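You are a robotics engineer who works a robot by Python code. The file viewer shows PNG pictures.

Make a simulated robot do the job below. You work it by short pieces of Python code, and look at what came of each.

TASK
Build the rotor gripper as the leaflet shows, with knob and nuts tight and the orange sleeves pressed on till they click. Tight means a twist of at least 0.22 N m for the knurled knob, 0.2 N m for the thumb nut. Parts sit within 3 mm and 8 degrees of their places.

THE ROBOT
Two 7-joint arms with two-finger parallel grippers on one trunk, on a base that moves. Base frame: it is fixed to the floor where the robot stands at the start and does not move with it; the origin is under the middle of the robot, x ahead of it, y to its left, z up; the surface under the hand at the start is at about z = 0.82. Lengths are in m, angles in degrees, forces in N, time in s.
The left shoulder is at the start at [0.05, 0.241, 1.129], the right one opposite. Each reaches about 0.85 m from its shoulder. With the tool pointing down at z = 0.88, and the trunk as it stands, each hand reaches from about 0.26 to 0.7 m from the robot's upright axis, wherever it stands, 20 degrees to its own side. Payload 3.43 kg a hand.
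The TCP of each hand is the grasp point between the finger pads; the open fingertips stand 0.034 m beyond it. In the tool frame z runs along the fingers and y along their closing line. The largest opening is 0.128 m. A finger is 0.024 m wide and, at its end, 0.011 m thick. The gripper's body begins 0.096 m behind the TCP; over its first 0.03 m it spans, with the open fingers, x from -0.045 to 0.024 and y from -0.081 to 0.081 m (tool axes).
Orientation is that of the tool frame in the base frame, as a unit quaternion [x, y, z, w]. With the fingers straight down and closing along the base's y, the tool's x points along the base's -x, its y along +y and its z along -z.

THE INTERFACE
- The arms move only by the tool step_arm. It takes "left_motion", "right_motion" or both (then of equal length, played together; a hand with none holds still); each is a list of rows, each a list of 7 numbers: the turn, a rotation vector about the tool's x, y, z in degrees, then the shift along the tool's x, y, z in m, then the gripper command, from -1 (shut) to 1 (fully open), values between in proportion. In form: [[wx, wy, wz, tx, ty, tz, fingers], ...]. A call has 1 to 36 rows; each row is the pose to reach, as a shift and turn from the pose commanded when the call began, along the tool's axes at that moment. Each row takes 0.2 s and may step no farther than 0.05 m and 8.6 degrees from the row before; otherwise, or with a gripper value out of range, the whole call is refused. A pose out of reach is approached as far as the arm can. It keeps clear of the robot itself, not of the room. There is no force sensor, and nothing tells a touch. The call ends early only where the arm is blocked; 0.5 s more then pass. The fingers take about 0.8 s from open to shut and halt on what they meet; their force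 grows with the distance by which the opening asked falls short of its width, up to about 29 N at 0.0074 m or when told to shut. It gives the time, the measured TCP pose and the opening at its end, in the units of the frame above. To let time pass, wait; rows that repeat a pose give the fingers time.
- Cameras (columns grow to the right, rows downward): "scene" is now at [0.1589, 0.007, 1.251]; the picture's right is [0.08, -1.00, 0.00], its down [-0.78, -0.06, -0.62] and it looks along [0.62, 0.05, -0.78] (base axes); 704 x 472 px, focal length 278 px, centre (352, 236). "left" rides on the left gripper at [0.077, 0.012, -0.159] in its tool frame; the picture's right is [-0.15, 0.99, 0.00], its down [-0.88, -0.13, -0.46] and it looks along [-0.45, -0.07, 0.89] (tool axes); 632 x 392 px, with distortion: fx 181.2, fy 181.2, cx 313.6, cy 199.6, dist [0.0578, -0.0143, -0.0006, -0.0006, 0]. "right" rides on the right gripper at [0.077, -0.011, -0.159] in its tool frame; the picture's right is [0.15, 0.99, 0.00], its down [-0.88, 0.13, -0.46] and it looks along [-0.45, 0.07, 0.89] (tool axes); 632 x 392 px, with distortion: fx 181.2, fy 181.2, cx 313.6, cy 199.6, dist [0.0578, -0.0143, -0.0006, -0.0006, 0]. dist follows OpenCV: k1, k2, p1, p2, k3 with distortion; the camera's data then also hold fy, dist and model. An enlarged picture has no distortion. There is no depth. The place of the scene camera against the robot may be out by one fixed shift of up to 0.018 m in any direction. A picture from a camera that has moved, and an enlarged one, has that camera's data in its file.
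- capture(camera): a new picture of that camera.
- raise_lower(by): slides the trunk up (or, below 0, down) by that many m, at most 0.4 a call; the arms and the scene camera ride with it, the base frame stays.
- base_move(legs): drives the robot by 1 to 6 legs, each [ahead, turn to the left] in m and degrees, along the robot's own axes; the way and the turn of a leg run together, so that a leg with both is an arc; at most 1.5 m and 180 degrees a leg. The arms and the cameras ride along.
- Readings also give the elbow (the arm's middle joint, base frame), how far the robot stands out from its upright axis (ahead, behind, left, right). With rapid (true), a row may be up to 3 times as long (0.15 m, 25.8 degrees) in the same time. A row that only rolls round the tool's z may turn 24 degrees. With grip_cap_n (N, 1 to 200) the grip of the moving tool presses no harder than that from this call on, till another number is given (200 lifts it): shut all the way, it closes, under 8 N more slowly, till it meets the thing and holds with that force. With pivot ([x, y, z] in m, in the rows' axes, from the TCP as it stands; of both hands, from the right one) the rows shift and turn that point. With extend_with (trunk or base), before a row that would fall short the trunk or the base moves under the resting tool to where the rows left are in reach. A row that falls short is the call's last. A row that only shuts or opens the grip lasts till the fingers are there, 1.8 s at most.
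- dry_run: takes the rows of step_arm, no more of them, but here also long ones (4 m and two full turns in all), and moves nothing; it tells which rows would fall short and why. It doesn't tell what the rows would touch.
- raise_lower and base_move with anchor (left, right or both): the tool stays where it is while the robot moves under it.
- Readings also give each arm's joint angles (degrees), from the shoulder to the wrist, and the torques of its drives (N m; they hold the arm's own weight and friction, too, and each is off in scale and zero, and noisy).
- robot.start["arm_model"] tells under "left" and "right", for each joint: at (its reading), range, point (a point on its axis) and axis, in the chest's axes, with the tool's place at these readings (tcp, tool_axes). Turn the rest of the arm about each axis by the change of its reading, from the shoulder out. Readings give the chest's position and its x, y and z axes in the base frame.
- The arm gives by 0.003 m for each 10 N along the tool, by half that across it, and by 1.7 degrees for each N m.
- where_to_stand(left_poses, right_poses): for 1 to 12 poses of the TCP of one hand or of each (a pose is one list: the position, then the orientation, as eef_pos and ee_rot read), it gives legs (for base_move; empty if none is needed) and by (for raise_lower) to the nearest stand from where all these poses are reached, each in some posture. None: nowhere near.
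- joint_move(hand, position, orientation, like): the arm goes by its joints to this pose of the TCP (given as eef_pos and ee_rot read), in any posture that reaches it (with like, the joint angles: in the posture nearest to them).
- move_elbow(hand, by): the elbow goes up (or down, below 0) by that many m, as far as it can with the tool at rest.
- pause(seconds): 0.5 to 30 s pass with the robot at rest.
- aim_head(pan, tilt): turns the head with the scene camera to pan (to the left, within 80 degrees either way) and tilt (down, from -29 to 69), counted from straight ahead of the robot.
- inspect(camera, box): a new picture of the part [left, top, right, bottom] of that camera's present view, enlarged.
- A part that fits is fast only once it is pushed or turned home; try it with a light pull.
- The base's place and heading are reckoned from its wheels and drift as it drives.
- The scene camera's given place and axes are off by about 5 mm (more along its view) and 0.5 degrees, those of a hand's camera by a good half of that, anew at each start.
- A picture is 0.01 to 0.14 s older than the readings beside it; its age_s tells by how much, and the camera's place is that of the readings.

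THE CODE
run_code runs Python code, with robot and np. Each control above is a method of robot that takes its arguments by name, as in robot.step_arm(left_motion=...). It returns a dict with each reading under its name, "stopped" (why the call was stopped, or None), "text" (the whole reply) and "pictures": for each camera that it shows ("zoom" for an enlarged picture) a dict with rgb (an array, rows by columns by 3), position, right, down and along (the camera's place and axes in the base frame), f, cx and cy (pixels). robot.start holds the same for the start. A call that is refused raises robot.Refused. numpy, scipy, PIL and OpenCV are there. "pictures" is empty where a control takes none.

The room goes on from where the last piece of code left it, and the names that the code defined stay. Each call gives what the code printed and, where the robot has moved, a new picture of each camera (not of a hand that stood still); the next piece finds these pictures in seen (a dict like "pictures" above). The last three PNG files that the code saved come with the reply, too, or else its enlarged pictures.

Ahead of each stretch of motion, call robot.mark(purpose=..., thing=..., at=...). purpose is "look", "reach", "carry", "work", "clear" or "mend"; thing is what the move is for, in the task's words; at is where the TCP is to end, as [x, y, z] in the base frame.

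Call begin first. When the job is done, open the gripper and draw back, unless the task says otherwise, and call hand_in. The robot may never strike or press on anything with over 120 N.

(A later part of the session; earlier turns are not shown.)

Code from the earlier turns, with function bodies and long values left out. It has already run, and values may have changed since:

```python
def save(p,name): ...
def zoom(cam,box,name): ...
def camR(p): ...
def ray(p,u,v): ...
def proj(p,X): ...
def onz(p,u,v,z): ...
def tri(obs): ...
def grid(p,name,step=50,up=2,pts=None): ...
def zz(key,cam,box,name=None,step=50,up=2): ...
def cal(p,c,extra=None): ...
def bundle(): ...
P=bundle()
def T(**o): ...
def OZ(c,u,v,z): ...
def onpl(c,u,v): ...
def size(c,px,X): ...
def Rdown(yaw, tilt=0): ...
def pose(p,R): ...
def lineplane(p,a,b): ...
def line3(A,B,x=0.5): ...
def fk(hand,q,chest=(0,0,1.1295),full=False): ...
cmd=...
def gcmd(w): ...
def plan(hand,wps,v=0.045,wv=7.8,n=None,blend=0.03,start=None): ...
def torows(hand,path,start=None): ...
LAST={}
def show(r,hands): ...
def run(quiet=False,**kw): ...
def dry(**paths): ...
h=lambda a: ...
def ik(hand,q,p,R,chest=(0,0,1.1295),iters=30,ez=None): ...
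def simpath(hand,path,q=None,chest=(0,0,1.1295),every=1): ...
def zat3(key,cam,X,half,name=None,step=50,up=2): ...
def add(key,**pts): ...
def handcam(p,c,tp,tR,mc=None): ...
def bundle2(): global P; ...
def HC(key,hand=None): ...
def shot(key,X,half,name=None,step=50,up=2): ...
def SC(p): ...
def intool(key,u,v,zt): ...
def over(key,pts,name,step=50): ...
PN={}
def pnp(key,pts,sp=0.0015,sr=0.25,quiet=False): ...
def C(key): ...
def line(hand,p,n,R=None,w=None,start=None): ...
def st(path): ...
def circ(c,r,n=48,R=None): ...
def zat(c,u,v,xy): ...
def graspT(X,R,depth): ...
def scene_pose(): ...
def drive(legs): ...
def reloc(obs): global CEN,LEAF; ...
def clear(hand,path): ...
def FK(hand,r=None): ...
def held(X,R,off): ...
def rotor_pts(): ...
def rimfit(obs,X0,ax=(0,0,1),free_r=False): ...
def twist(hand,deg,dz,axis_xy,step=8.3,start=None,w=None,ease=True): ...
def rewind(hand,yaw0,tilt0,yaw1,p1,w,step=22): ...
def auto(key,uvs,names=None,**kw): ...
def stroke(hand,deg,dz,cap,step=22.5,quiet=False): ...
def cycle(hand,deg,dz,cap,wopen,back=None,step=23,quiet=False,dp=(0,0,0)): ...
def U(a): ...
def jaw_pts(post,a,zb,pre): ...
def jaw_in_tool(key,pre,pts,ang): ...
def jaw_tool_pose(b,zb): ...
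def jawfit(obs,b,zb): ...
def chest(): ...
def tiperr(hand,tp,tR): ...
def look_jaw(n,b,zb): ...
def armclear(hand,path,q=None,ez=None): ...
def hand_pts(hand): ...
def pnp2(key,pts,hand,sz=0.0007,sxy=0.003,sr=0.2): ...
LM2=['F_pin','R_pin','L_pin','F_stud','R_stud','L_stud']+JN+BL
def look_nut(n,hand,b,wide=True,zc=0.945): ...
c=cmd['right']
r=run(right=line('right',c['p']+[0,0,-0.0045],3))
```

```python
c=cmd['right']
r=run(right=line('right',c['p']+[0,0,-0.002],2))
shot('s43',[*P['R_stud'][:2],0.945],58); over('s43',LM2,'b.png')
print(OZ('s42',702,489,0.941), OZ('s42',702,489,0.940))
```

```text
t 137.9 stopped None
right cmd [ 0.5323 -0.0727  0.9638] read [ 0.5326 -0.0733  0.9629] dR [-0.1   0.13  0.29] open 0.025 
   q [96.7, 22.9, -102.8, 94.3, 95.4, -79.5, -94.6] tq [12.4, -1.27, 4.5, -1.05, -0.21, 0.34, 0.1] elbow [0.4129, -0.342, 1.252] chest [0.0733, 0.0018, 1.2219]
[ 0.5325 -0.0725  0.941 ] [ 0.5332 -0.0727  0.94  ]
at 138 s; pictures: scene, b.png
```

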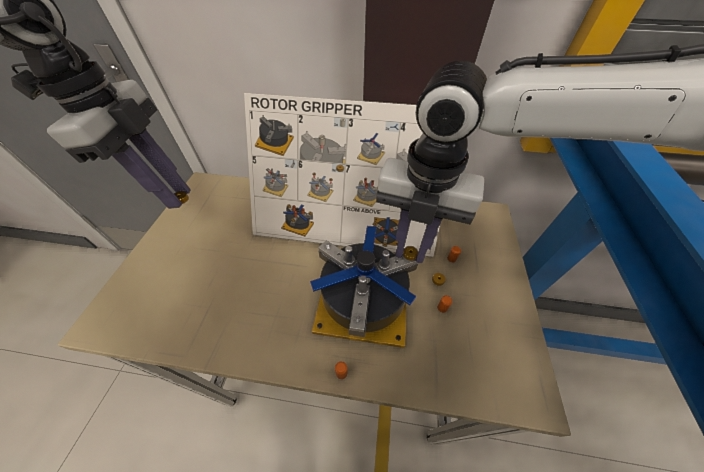

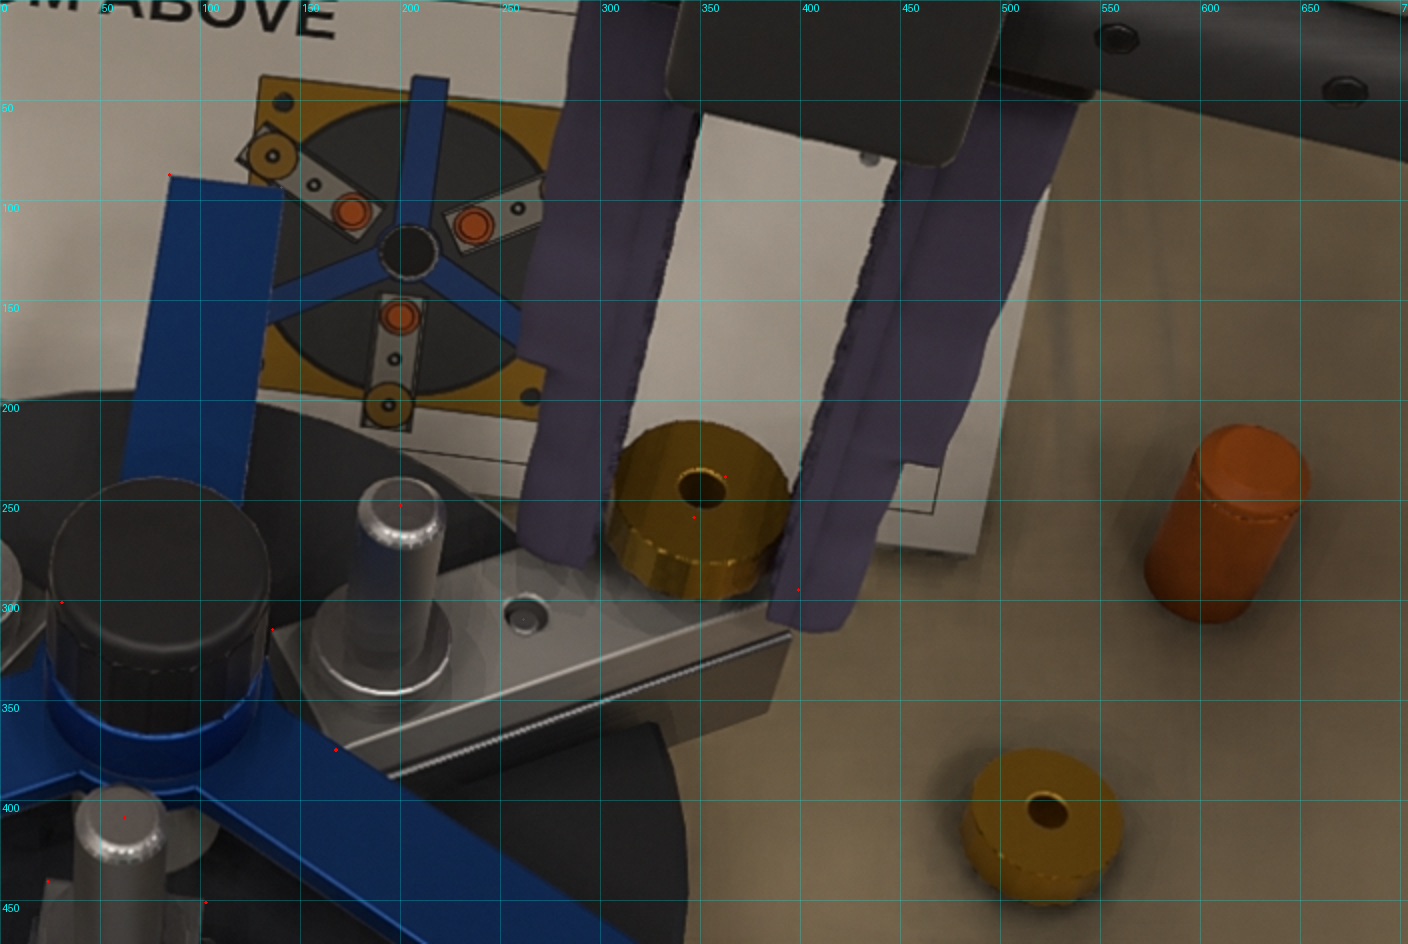

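```python
c=cmd['right']
pr=twist('right',260,0.0,c['p'][:2],step=22.5)
print(armclear('right',pr), clear('right',pr))
r=run(right=pr)
shot('s44',[*P['R_stud'][:2],0.945],58); over('s44',LM2,'b.png')
shot('r44b',[*P['R_stud'][:2],0.940],53); over('r44b',LM2,'c.png')
```

```text
(np.float64(0.128), array([ 106.,   20., -114.,   95.,  104.,  -71.,  164.]), array([ 0.411, -0.331,  1.294])) (np.float64(0.08), np.float64(0.202))
t 141.1 stopped None
right cmd [ 0.5323 -0.0727  0.9638] read [ 0.5329 -0.0721  0.962 ] dR [ 0.08 -0.08 -0.06] open 0.025 
   q [106.2, 19.9, -115.3, 94.2, 104.8, -70.0, 163.2] tq [13.71, -0.98, 4.51, -1.5, -0.13, 0.51, 0.15] elbow [0.4108, -0.3292, 1.2964] chest [0.0708, 0.0022, 1.222]
at 141 s; pictures: scene, right, b.png, c.png
```

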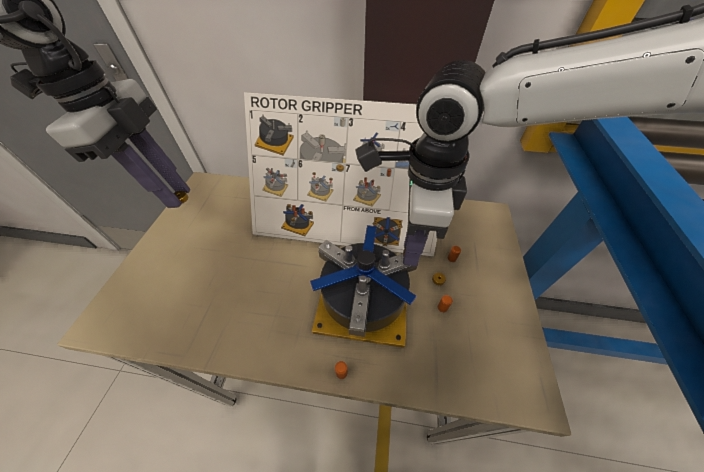

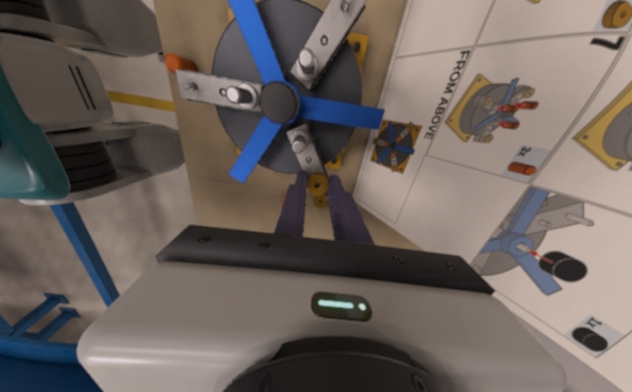

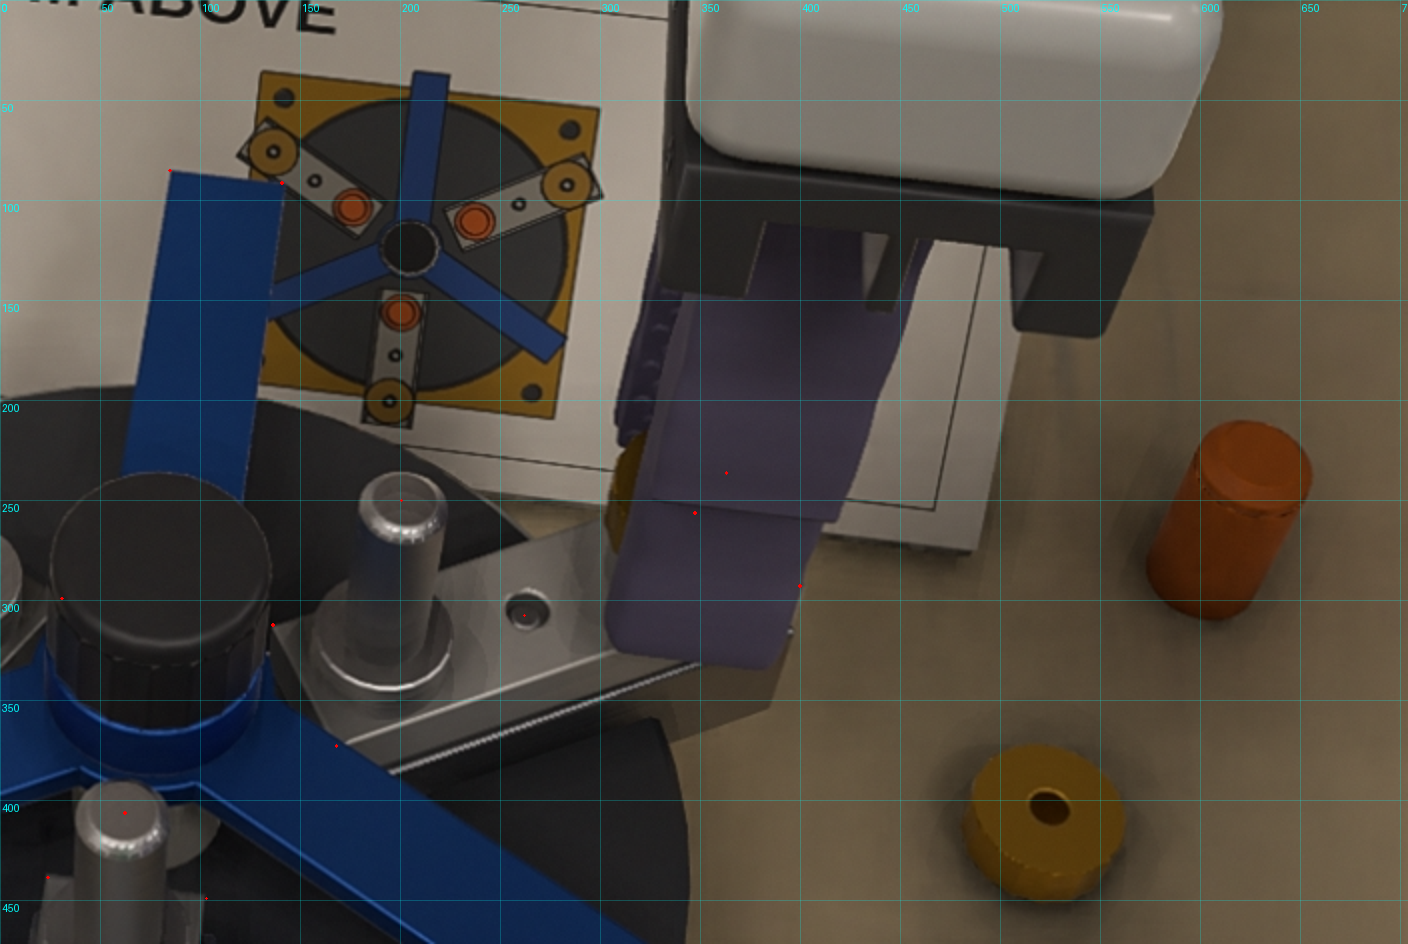

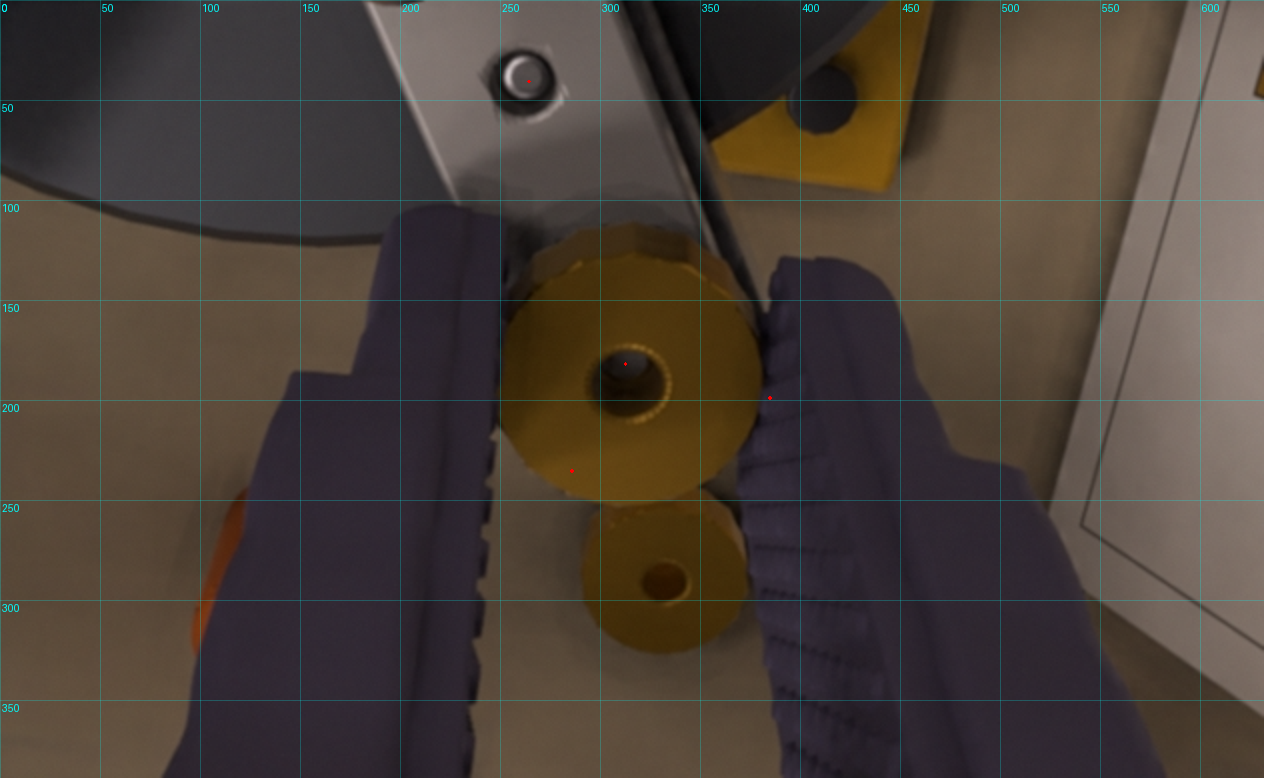

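```python
def windback(hand,deg,wopen,dp=(0,0,0),step=23,cap=200,quiet=False):
    c=cmd[hand]
    pr=[(c['p'],c['R'],wopen)]; b=twist(hand,-deg,0,c['p'][:2],step=step,start=st(pr))
    pr+=[(p+np.array(dp)*min(1,(i+1)/4),R,w) for i,(p,R,w) in enumerate(b)]
    print(armclear(hand,pr), clear(hand,pr))
    return run(**{hand:pr},grip_cap_n=cap,quiet=quiet)
r=windback('right',322,0.036,dp=(0,0,0.0005))
shot('s45',[*P['R_stud'][:2],0.945],58); over('s45',LM2,'b.png')
shot('r45b',[*P['R_stud'][:2],0.940],53); over('r45b',LM2,'c.png')
```

```text
(np.float64(0.124), array([  96.,   23., -101.,   95.,   95.,  -81., -157.]), array([ 0.414, -0.345,  1.247])) (np.float64(0.08), np.float64(0.201))
t 145.1 stopped None
right cmd [ 0.5323 -0.0727  0.9643] read [ 0.5319 -0.0732  0.9608] dR [-0.01 -0.26  0.08] open 0.0358 
   q [95.1, 23.0, -101.3, 94.0, 94.2, -80.8, -156.8] tq [15.51, -0.88, 6.36, -0.85, 0.09, -0.01, 0.13] elbow [0.4128, -0.3443, 1.2447] chest [0.073, 0.0012, 1.2229]
at 145 s; pictures: scene, right, b.png, c.png
```

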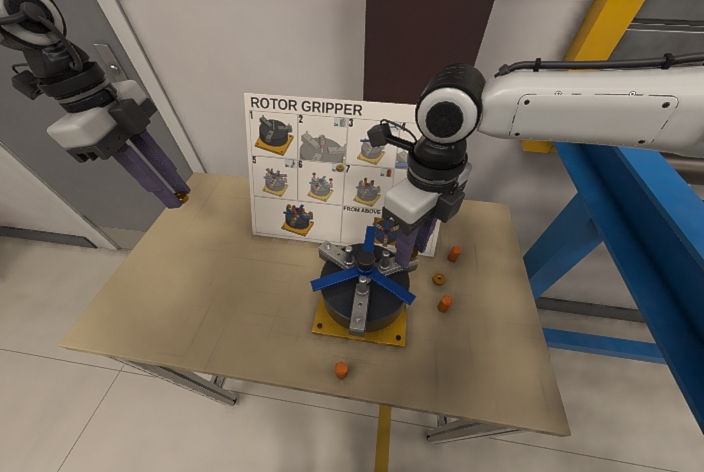

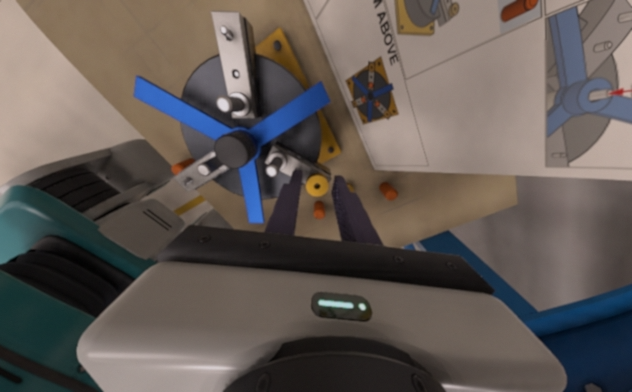

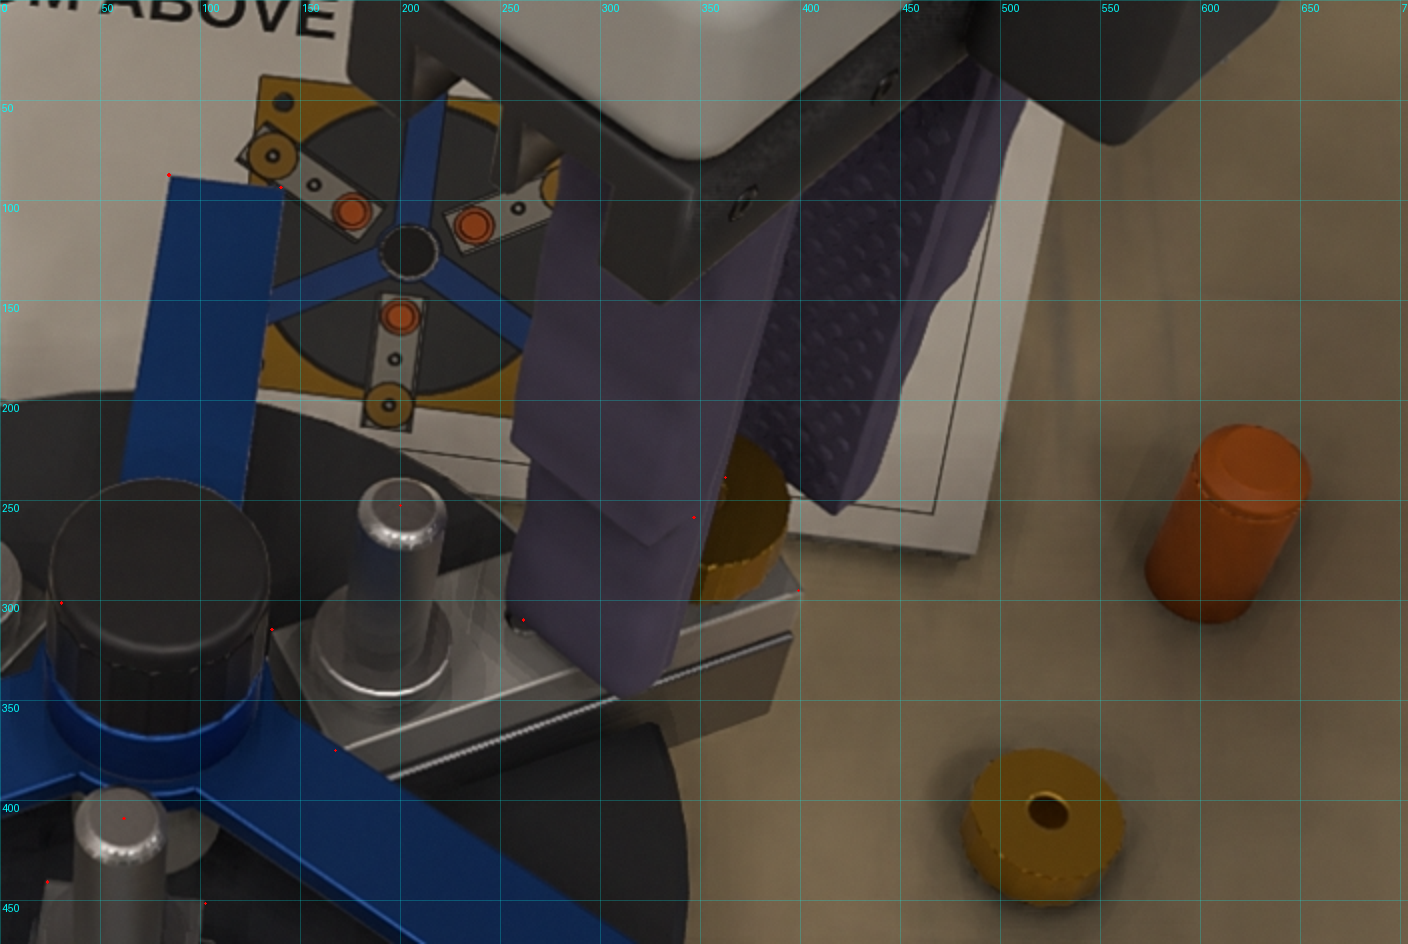

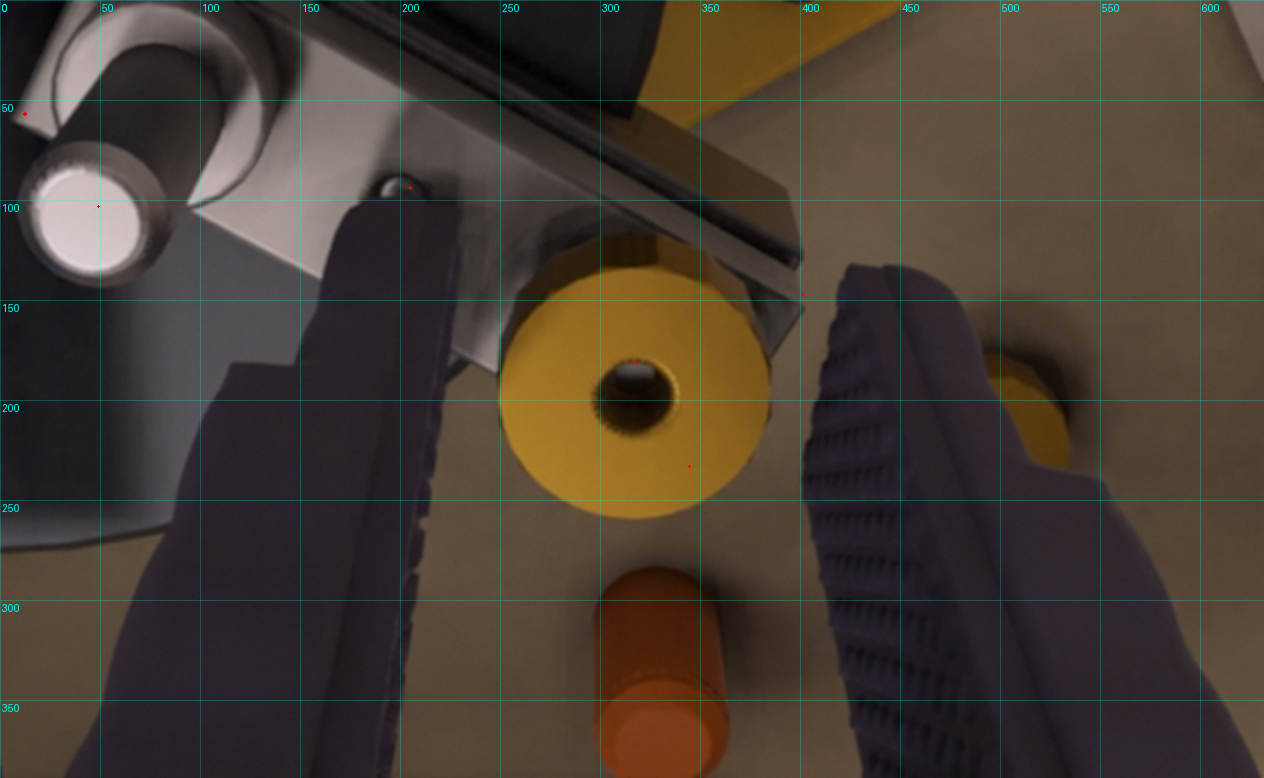

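```python
r=stroke('right',322,0.0009,18,step=23)
for i in range(2):
    if r['right_joint torques'][6]>0.24 or r['stopped']: break
    r=cycle('right',322,0.0009,18,0.035,dp=(0,0,0.0005))
shot('s46',[*P['R_stud'][:2],0.945],58); over('s46',LM2,'b.png')
shot('r46b',[*P['R_stud'][:2],0.940],53); over('r46b',LM2,'c.png')
```

```text
t 149.5 stopped None
right cmd [ 0.5323 -0.0727  0.9634] read [ 0.5334 -0.0718  0.9599] dR [ 0.23 -0.25  0.27] open 0.0254 
   q [105.8, 19.8, -115.0, 94.0, 104.4, -70.4, 163.5] tq [15.89, -0.53, 5.4, -1.7, 0.05, -0.05, 0.16] elbow [0.411, -0.3312, 1.2935] chest [0.0719, 0.0004, 1.22]
t 158.7 stopped None
right cmd [ 0.5323 -0.0727  0.963 ] read [ 0.5334 -0.0717  0.9604] dR [ 0.08 -0.08  0.11] open 0.0253 
   q [105.7, 20.1, -114.8, 94.2, 104.3, -70.3, 163.5] tq [14.75, 0.47, 3.97, -1.18, -0.07, -0.42, 0.15] elbow [0.4119, -0.3333, 1.2927] chest [0.0718, 0.0006, 1.2201]
t 167.5 stopped None
right cmd [ 0.5323 -0.0727  0.9626] read [ 0.5334 -0.0715  0.9596] dR [ 0.15 -0.17  0.11] open 0.0249 
   q [105.1, 20.0, -114.4, 94.1, 103.6, -70.7, 163.8] tq [14.95, -0.18, 5.5, -1.85, 0.05, -0.36, 0.18] elbow [0.4138, -0.3298, 1.2949] chest [0.0733, 0.002, 1.2221]
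at 168 s; pictures: scene, right, b.png, c.png
```

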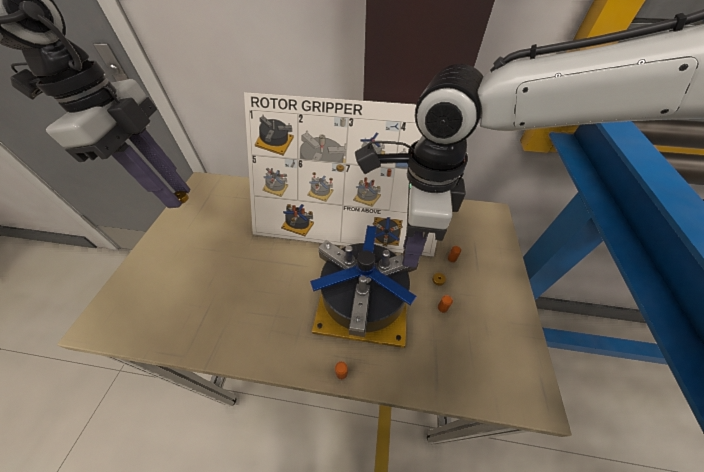

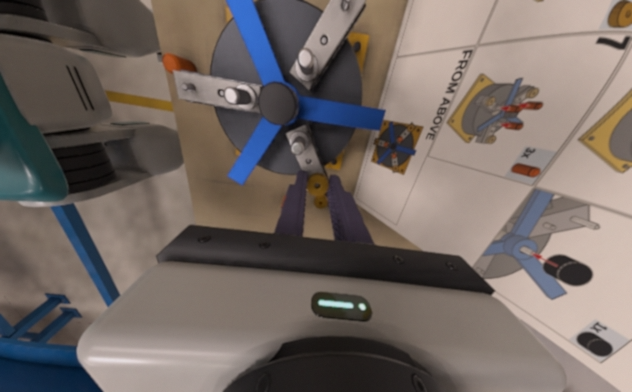

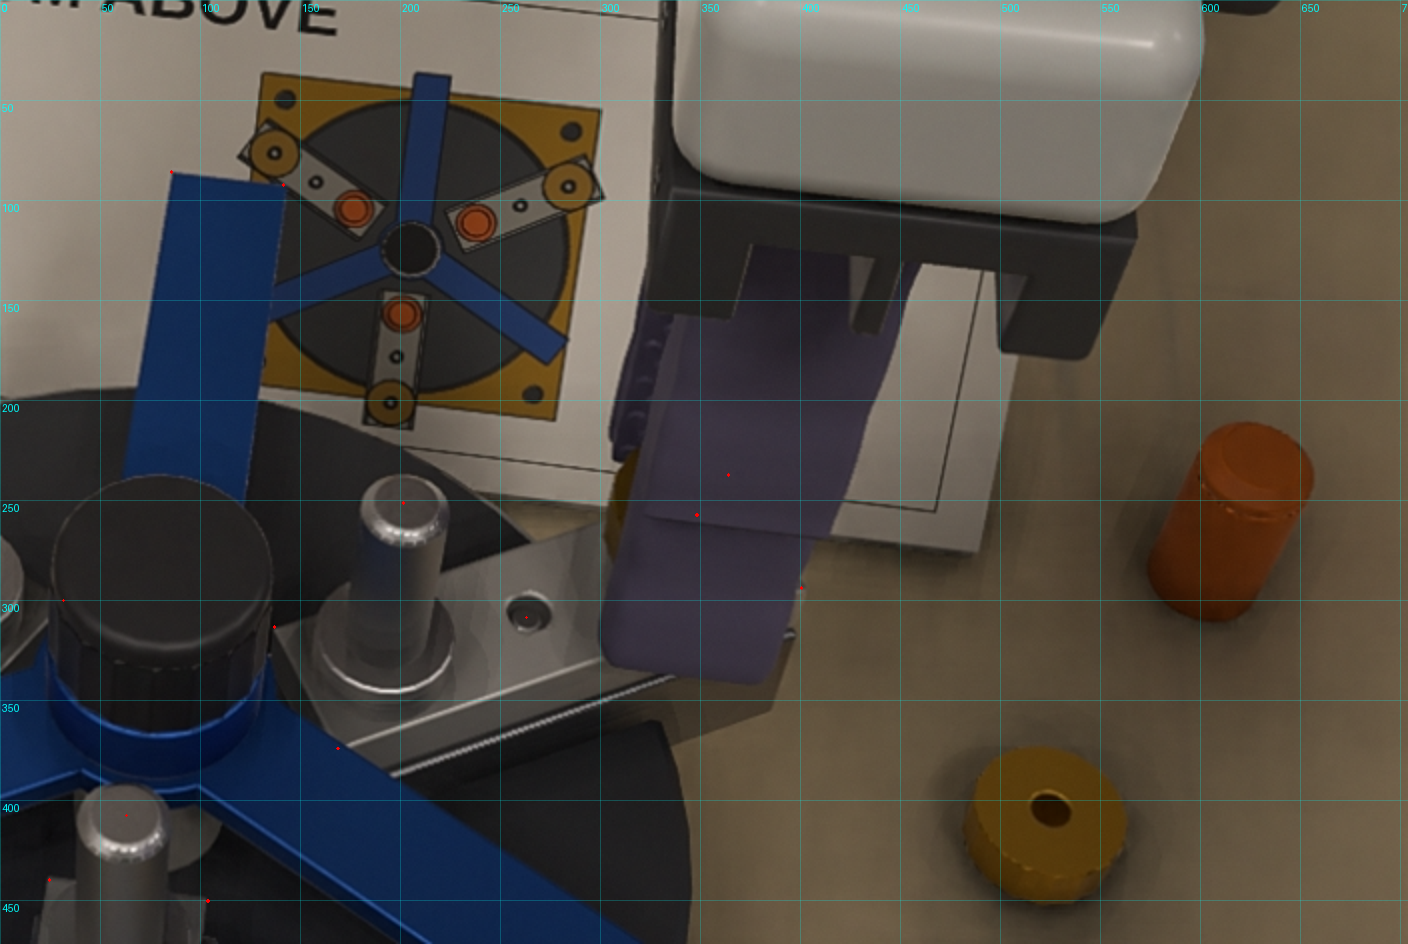

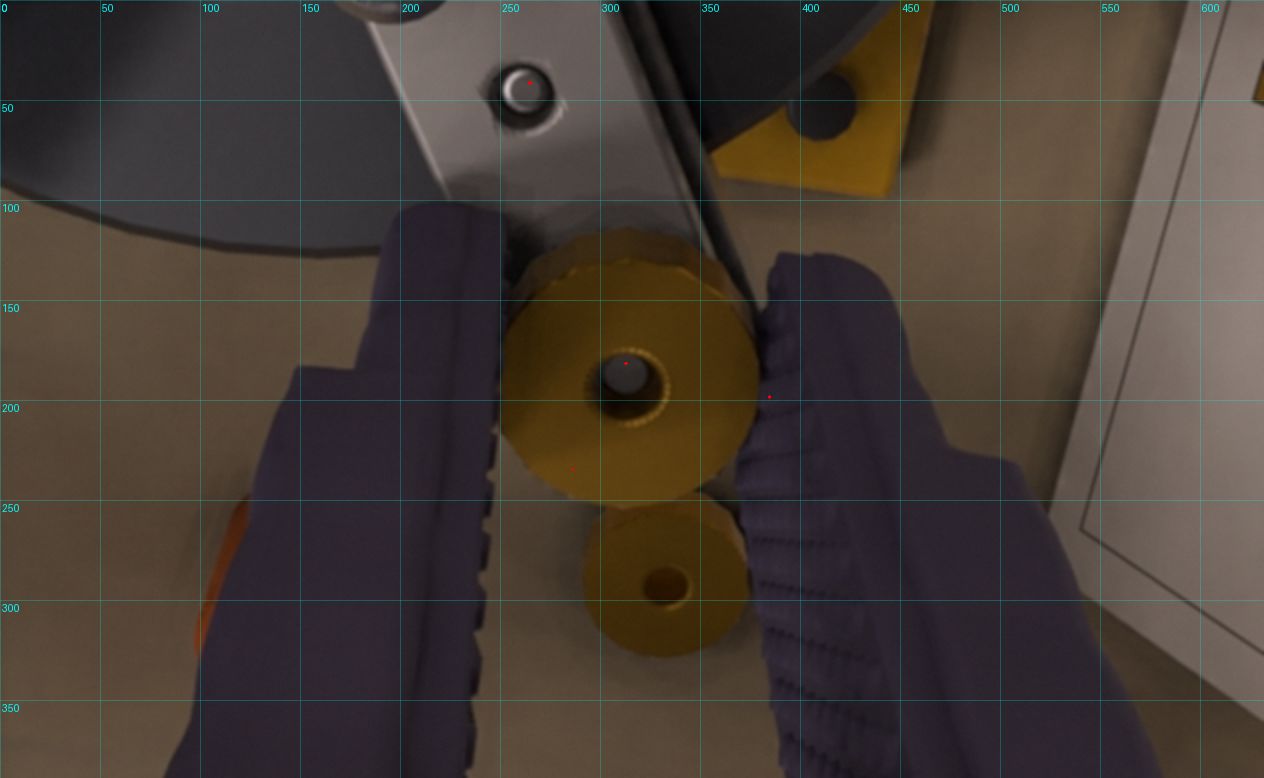

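```python
for i in range(2):
    r=cycle('right',322,0.0009,18,0.035,dp=(0,0,0.0009))
    if r['right_joint torques'][6]>0.24 or r['stopped']: break
shot('s47',[*P['R_stud'][:2],0.945],58); over('s47',LM2,'b.png')
shot('r47b',[*P['R_stud'][:2],0.940],53); over('r47b',LM2,'c.png')
```

```text
t 176.0 stopped None
right cmd [ 0.5323 -0.0727  0.9626] read [ 0.532  -0.0714  0.9593] dR [-0.01 -0.32 -0.06] open 0.0249 
   q [105.0, 20.0, -114.0, 94.2, 103.4, -71.1, 163.8] tq [15.94, 0.34, 5.6, -1.54, 0.11, 0.01, 0.28] elbow [0.413, -0.3307, 1.2887] chest [0.0734, 0.0011, 1.2201]
at 176 s; pictures: scene, b.png, c.png
```

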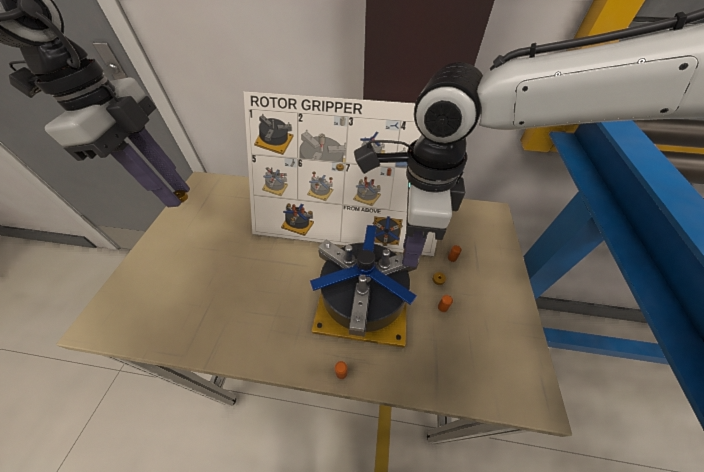

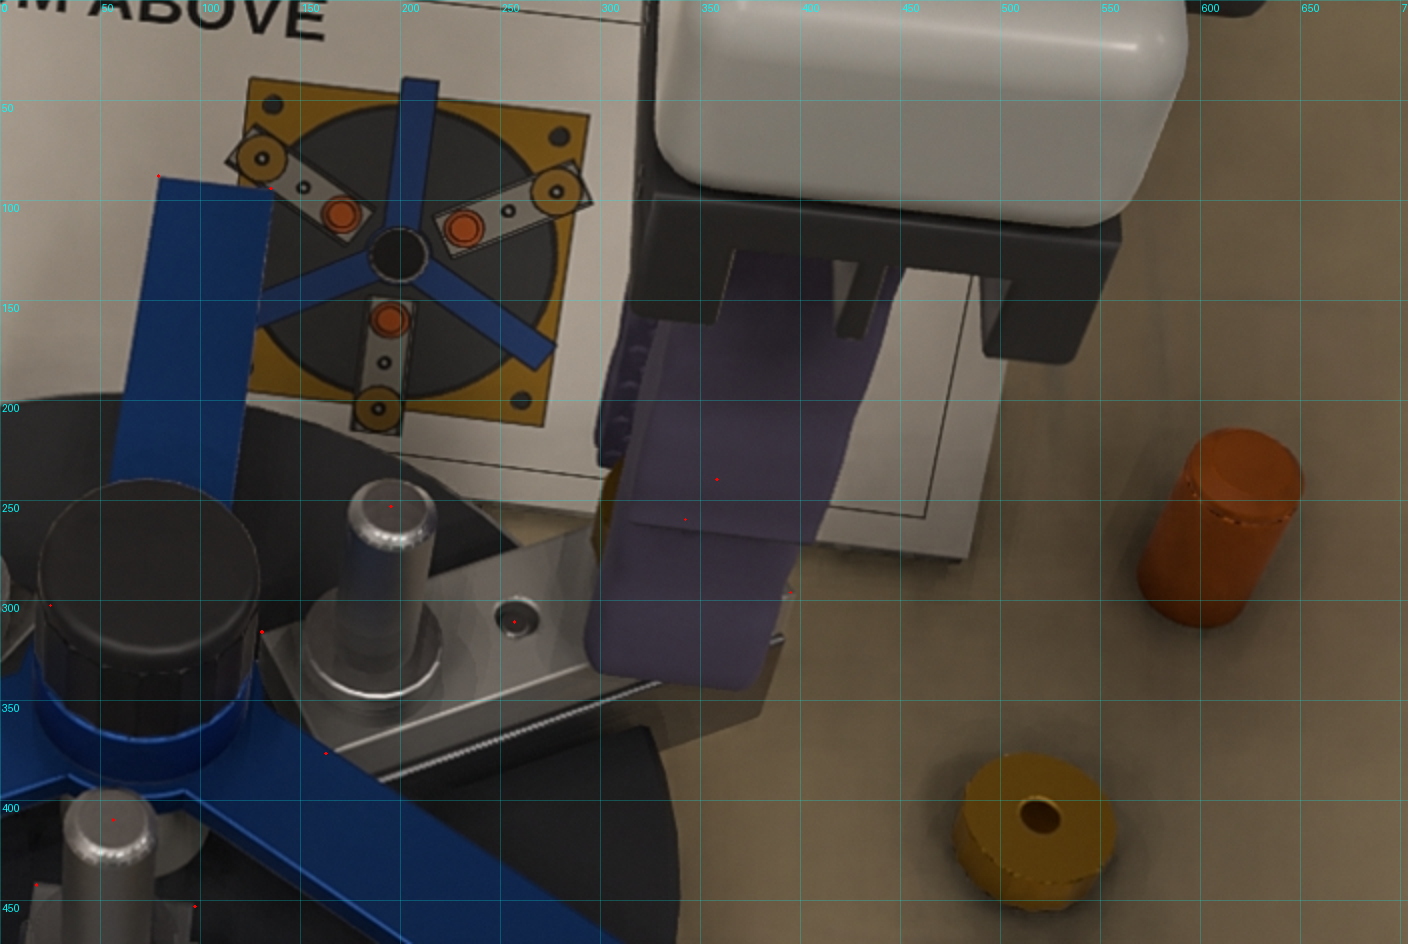

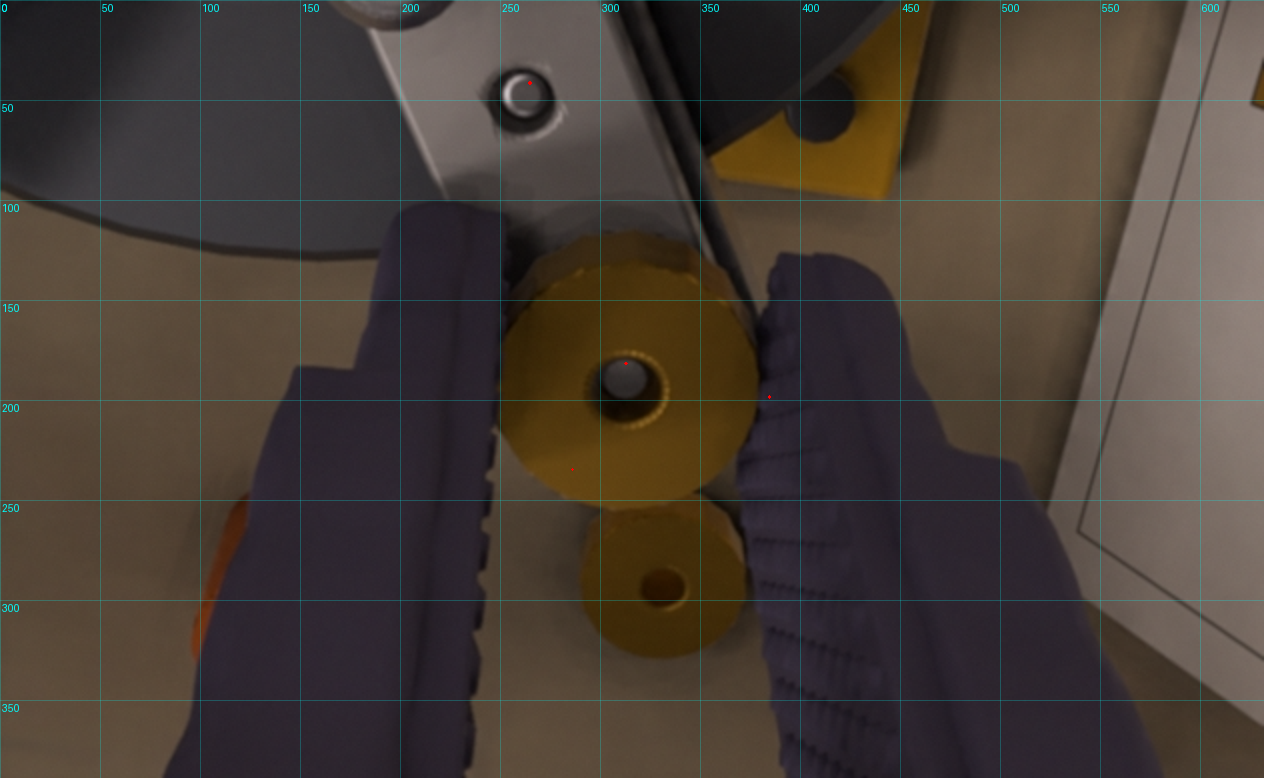

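```python
def tq(hand,n=12):
    A=[]
    for i in range(n):
        r=robot.capture(camera='scene')
        if hand+'_joint torques' not in r: print(list(r)); return None
        A.append(r[hand+'_joint torques'])
    A=np.array(A); print('t',r.get('t'),'tq',A.mean(0).round(3),'sd',A.std(0).round(3)); return A.mean(0)
tq('right',6)
```

```text
['stopped', 'text', 'taken', 'pictures']
at 176 s; pictures: none, as the robot has not moved
```

```python
r=windback('right',90,0.035,dp=(0,0,0.0005))
shot('s48',[*P['R_stud'][:2],0.935],40); over('s48',LM2,'b.png')
shot('r48b',[*P['R_stud'][:2],0.935],53); over('r48b',LM2,'c.png')
```

```text
(np.float64(0.133), array([ 101.,   22., -108.,   95.,  100.,  -75.,   75.]), array([ 0.413, -0.339,  1.272])) (np.float64(0.08), np.float64(0.228))
t 178.2 stopped None
right cmd [ 0.5323 -0.0727  0.9631] read [ 0.5317 -0.072   0.9606] dR [ 0.11 -0.12 -0.19] open 0.035 
   q [101.0, 21.8, -108.9, 94.6, 99.2, -74.7, 74.7] tq [14.93, -0.7, 6.18, -1.71, 0.04, -0.09, 0.11] elbow [0.4129, -0.3373, 1.2703] chest [0.0733, -0.0006, 1.223]
at 178 s; pictures: scene, right, b.png, c.png
```

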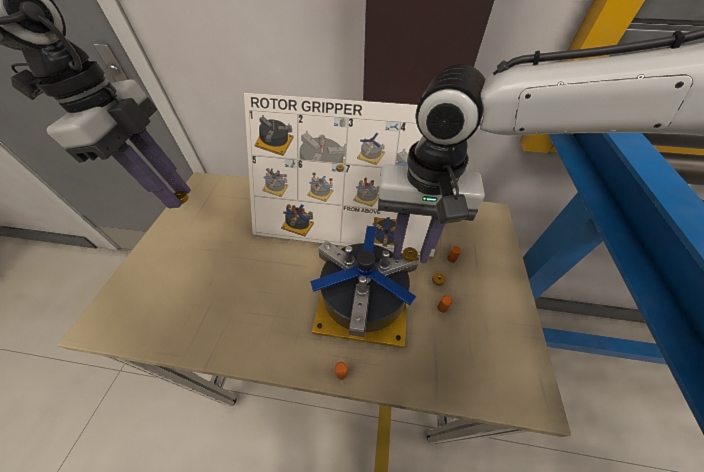

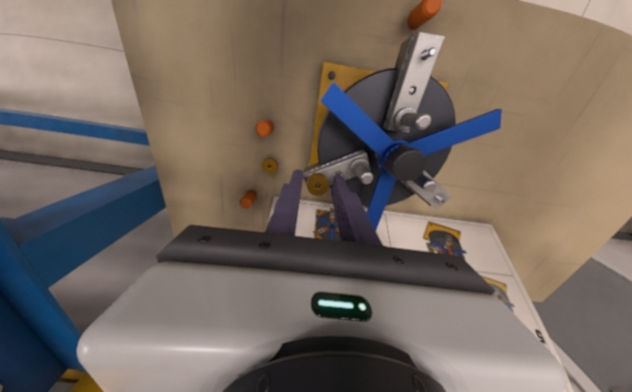

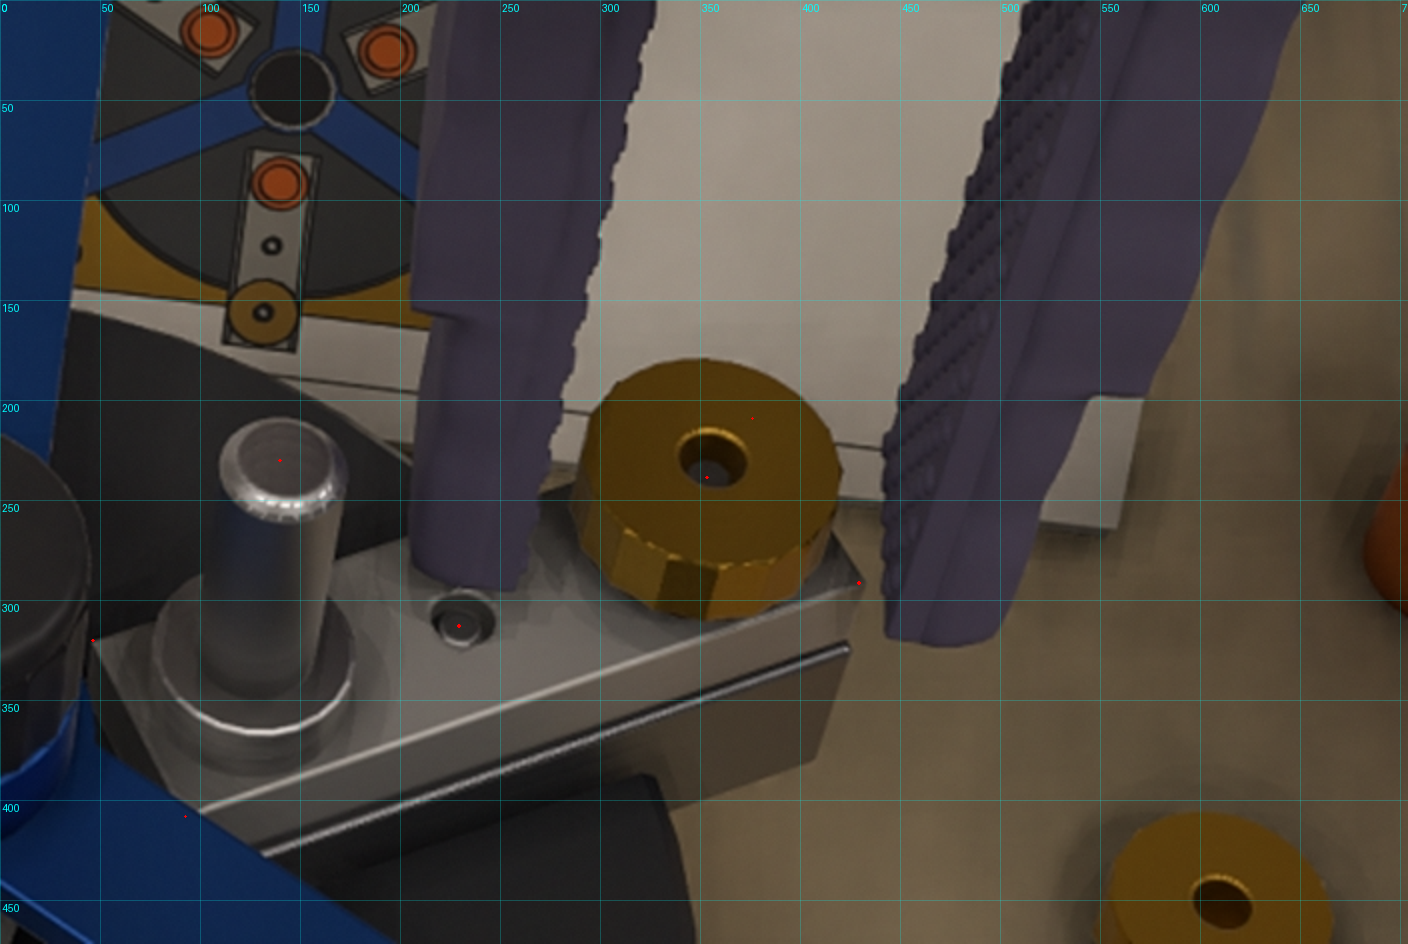

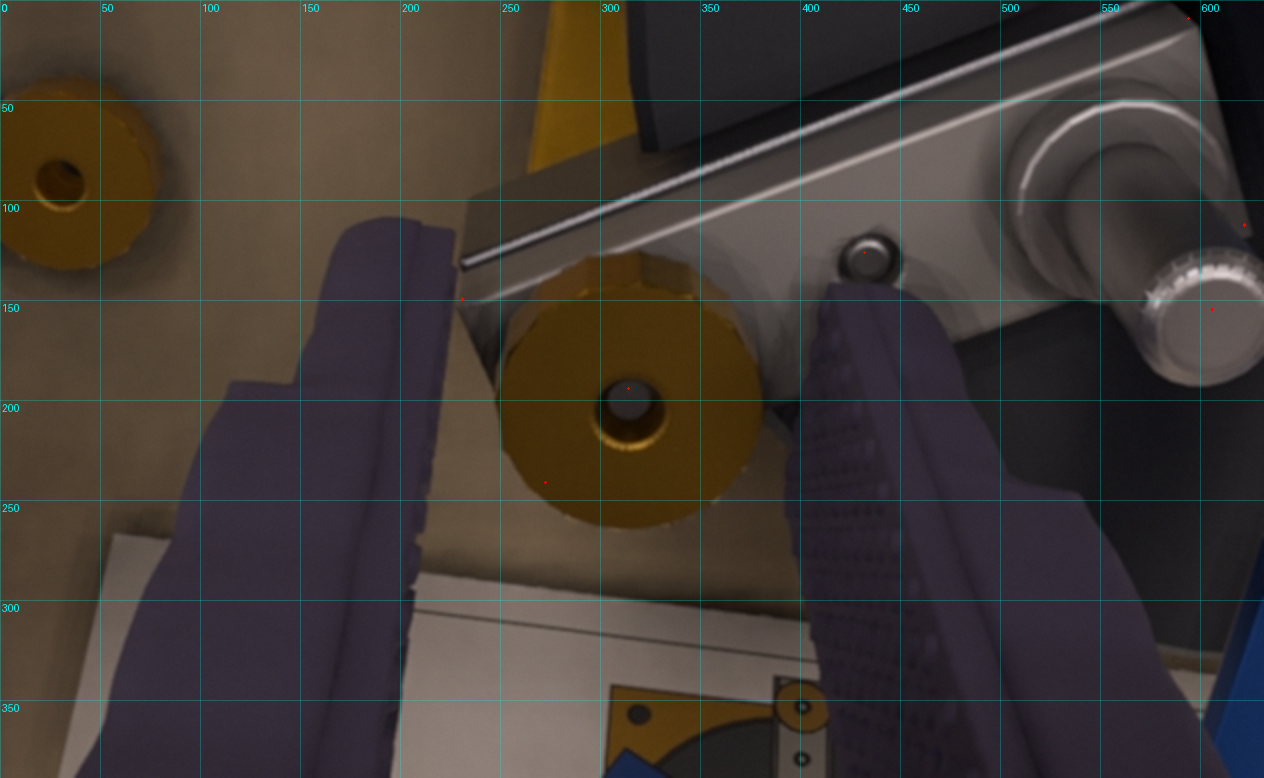

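```python
X=P['R_stud']
from scipy.optimize import minimize_scalar
def zon(key,uv,xy):
    f=lambda z: np.linalg.norm(proj(C(key),np.array([*xy,z]))*2-uv)
    s=minimize_scalar(f,bounds=(0.8,1.0),method='bounded',options={'xatol':1e-6}); return round(s.x,4),round(s.fun,1)
print('nut top',zon('s48',(713,457),X[:2]), 'first', zon('s43',(702,489),X[:2]))
e=OZ('s48',717,564,0.9373); print(e,np.linalg.norm(e[:2]-X[:2])); print('facet bottom',zon('s48',(708,620),e[:2]))
print('nutA',zon('s48',(1222,901),P['nutA'][:2]))
q=zz('tmp','scene',[305,160,355,205],'a.png',50,2)
q=zz('tmp2','scene',[272,195,325,242],'b.png',50,2)
q=zz('tmp3','scene',[425,268,452,291],'c.png',50,2)
```

```text
nut top (np.float64(0.9376), np.float64(0.5)) first (np.float64(0.9411), np.float64(0.0))
[ 0.5196 -0.0721  0.9373] 0.012704619485292888
facet bottom (np.float64(0.9277), np.float64(7.0))
nutA (np.float64(0.8334), np.float64(0.3))
at 178 s; pictures: a.png, b.png, c.png
```

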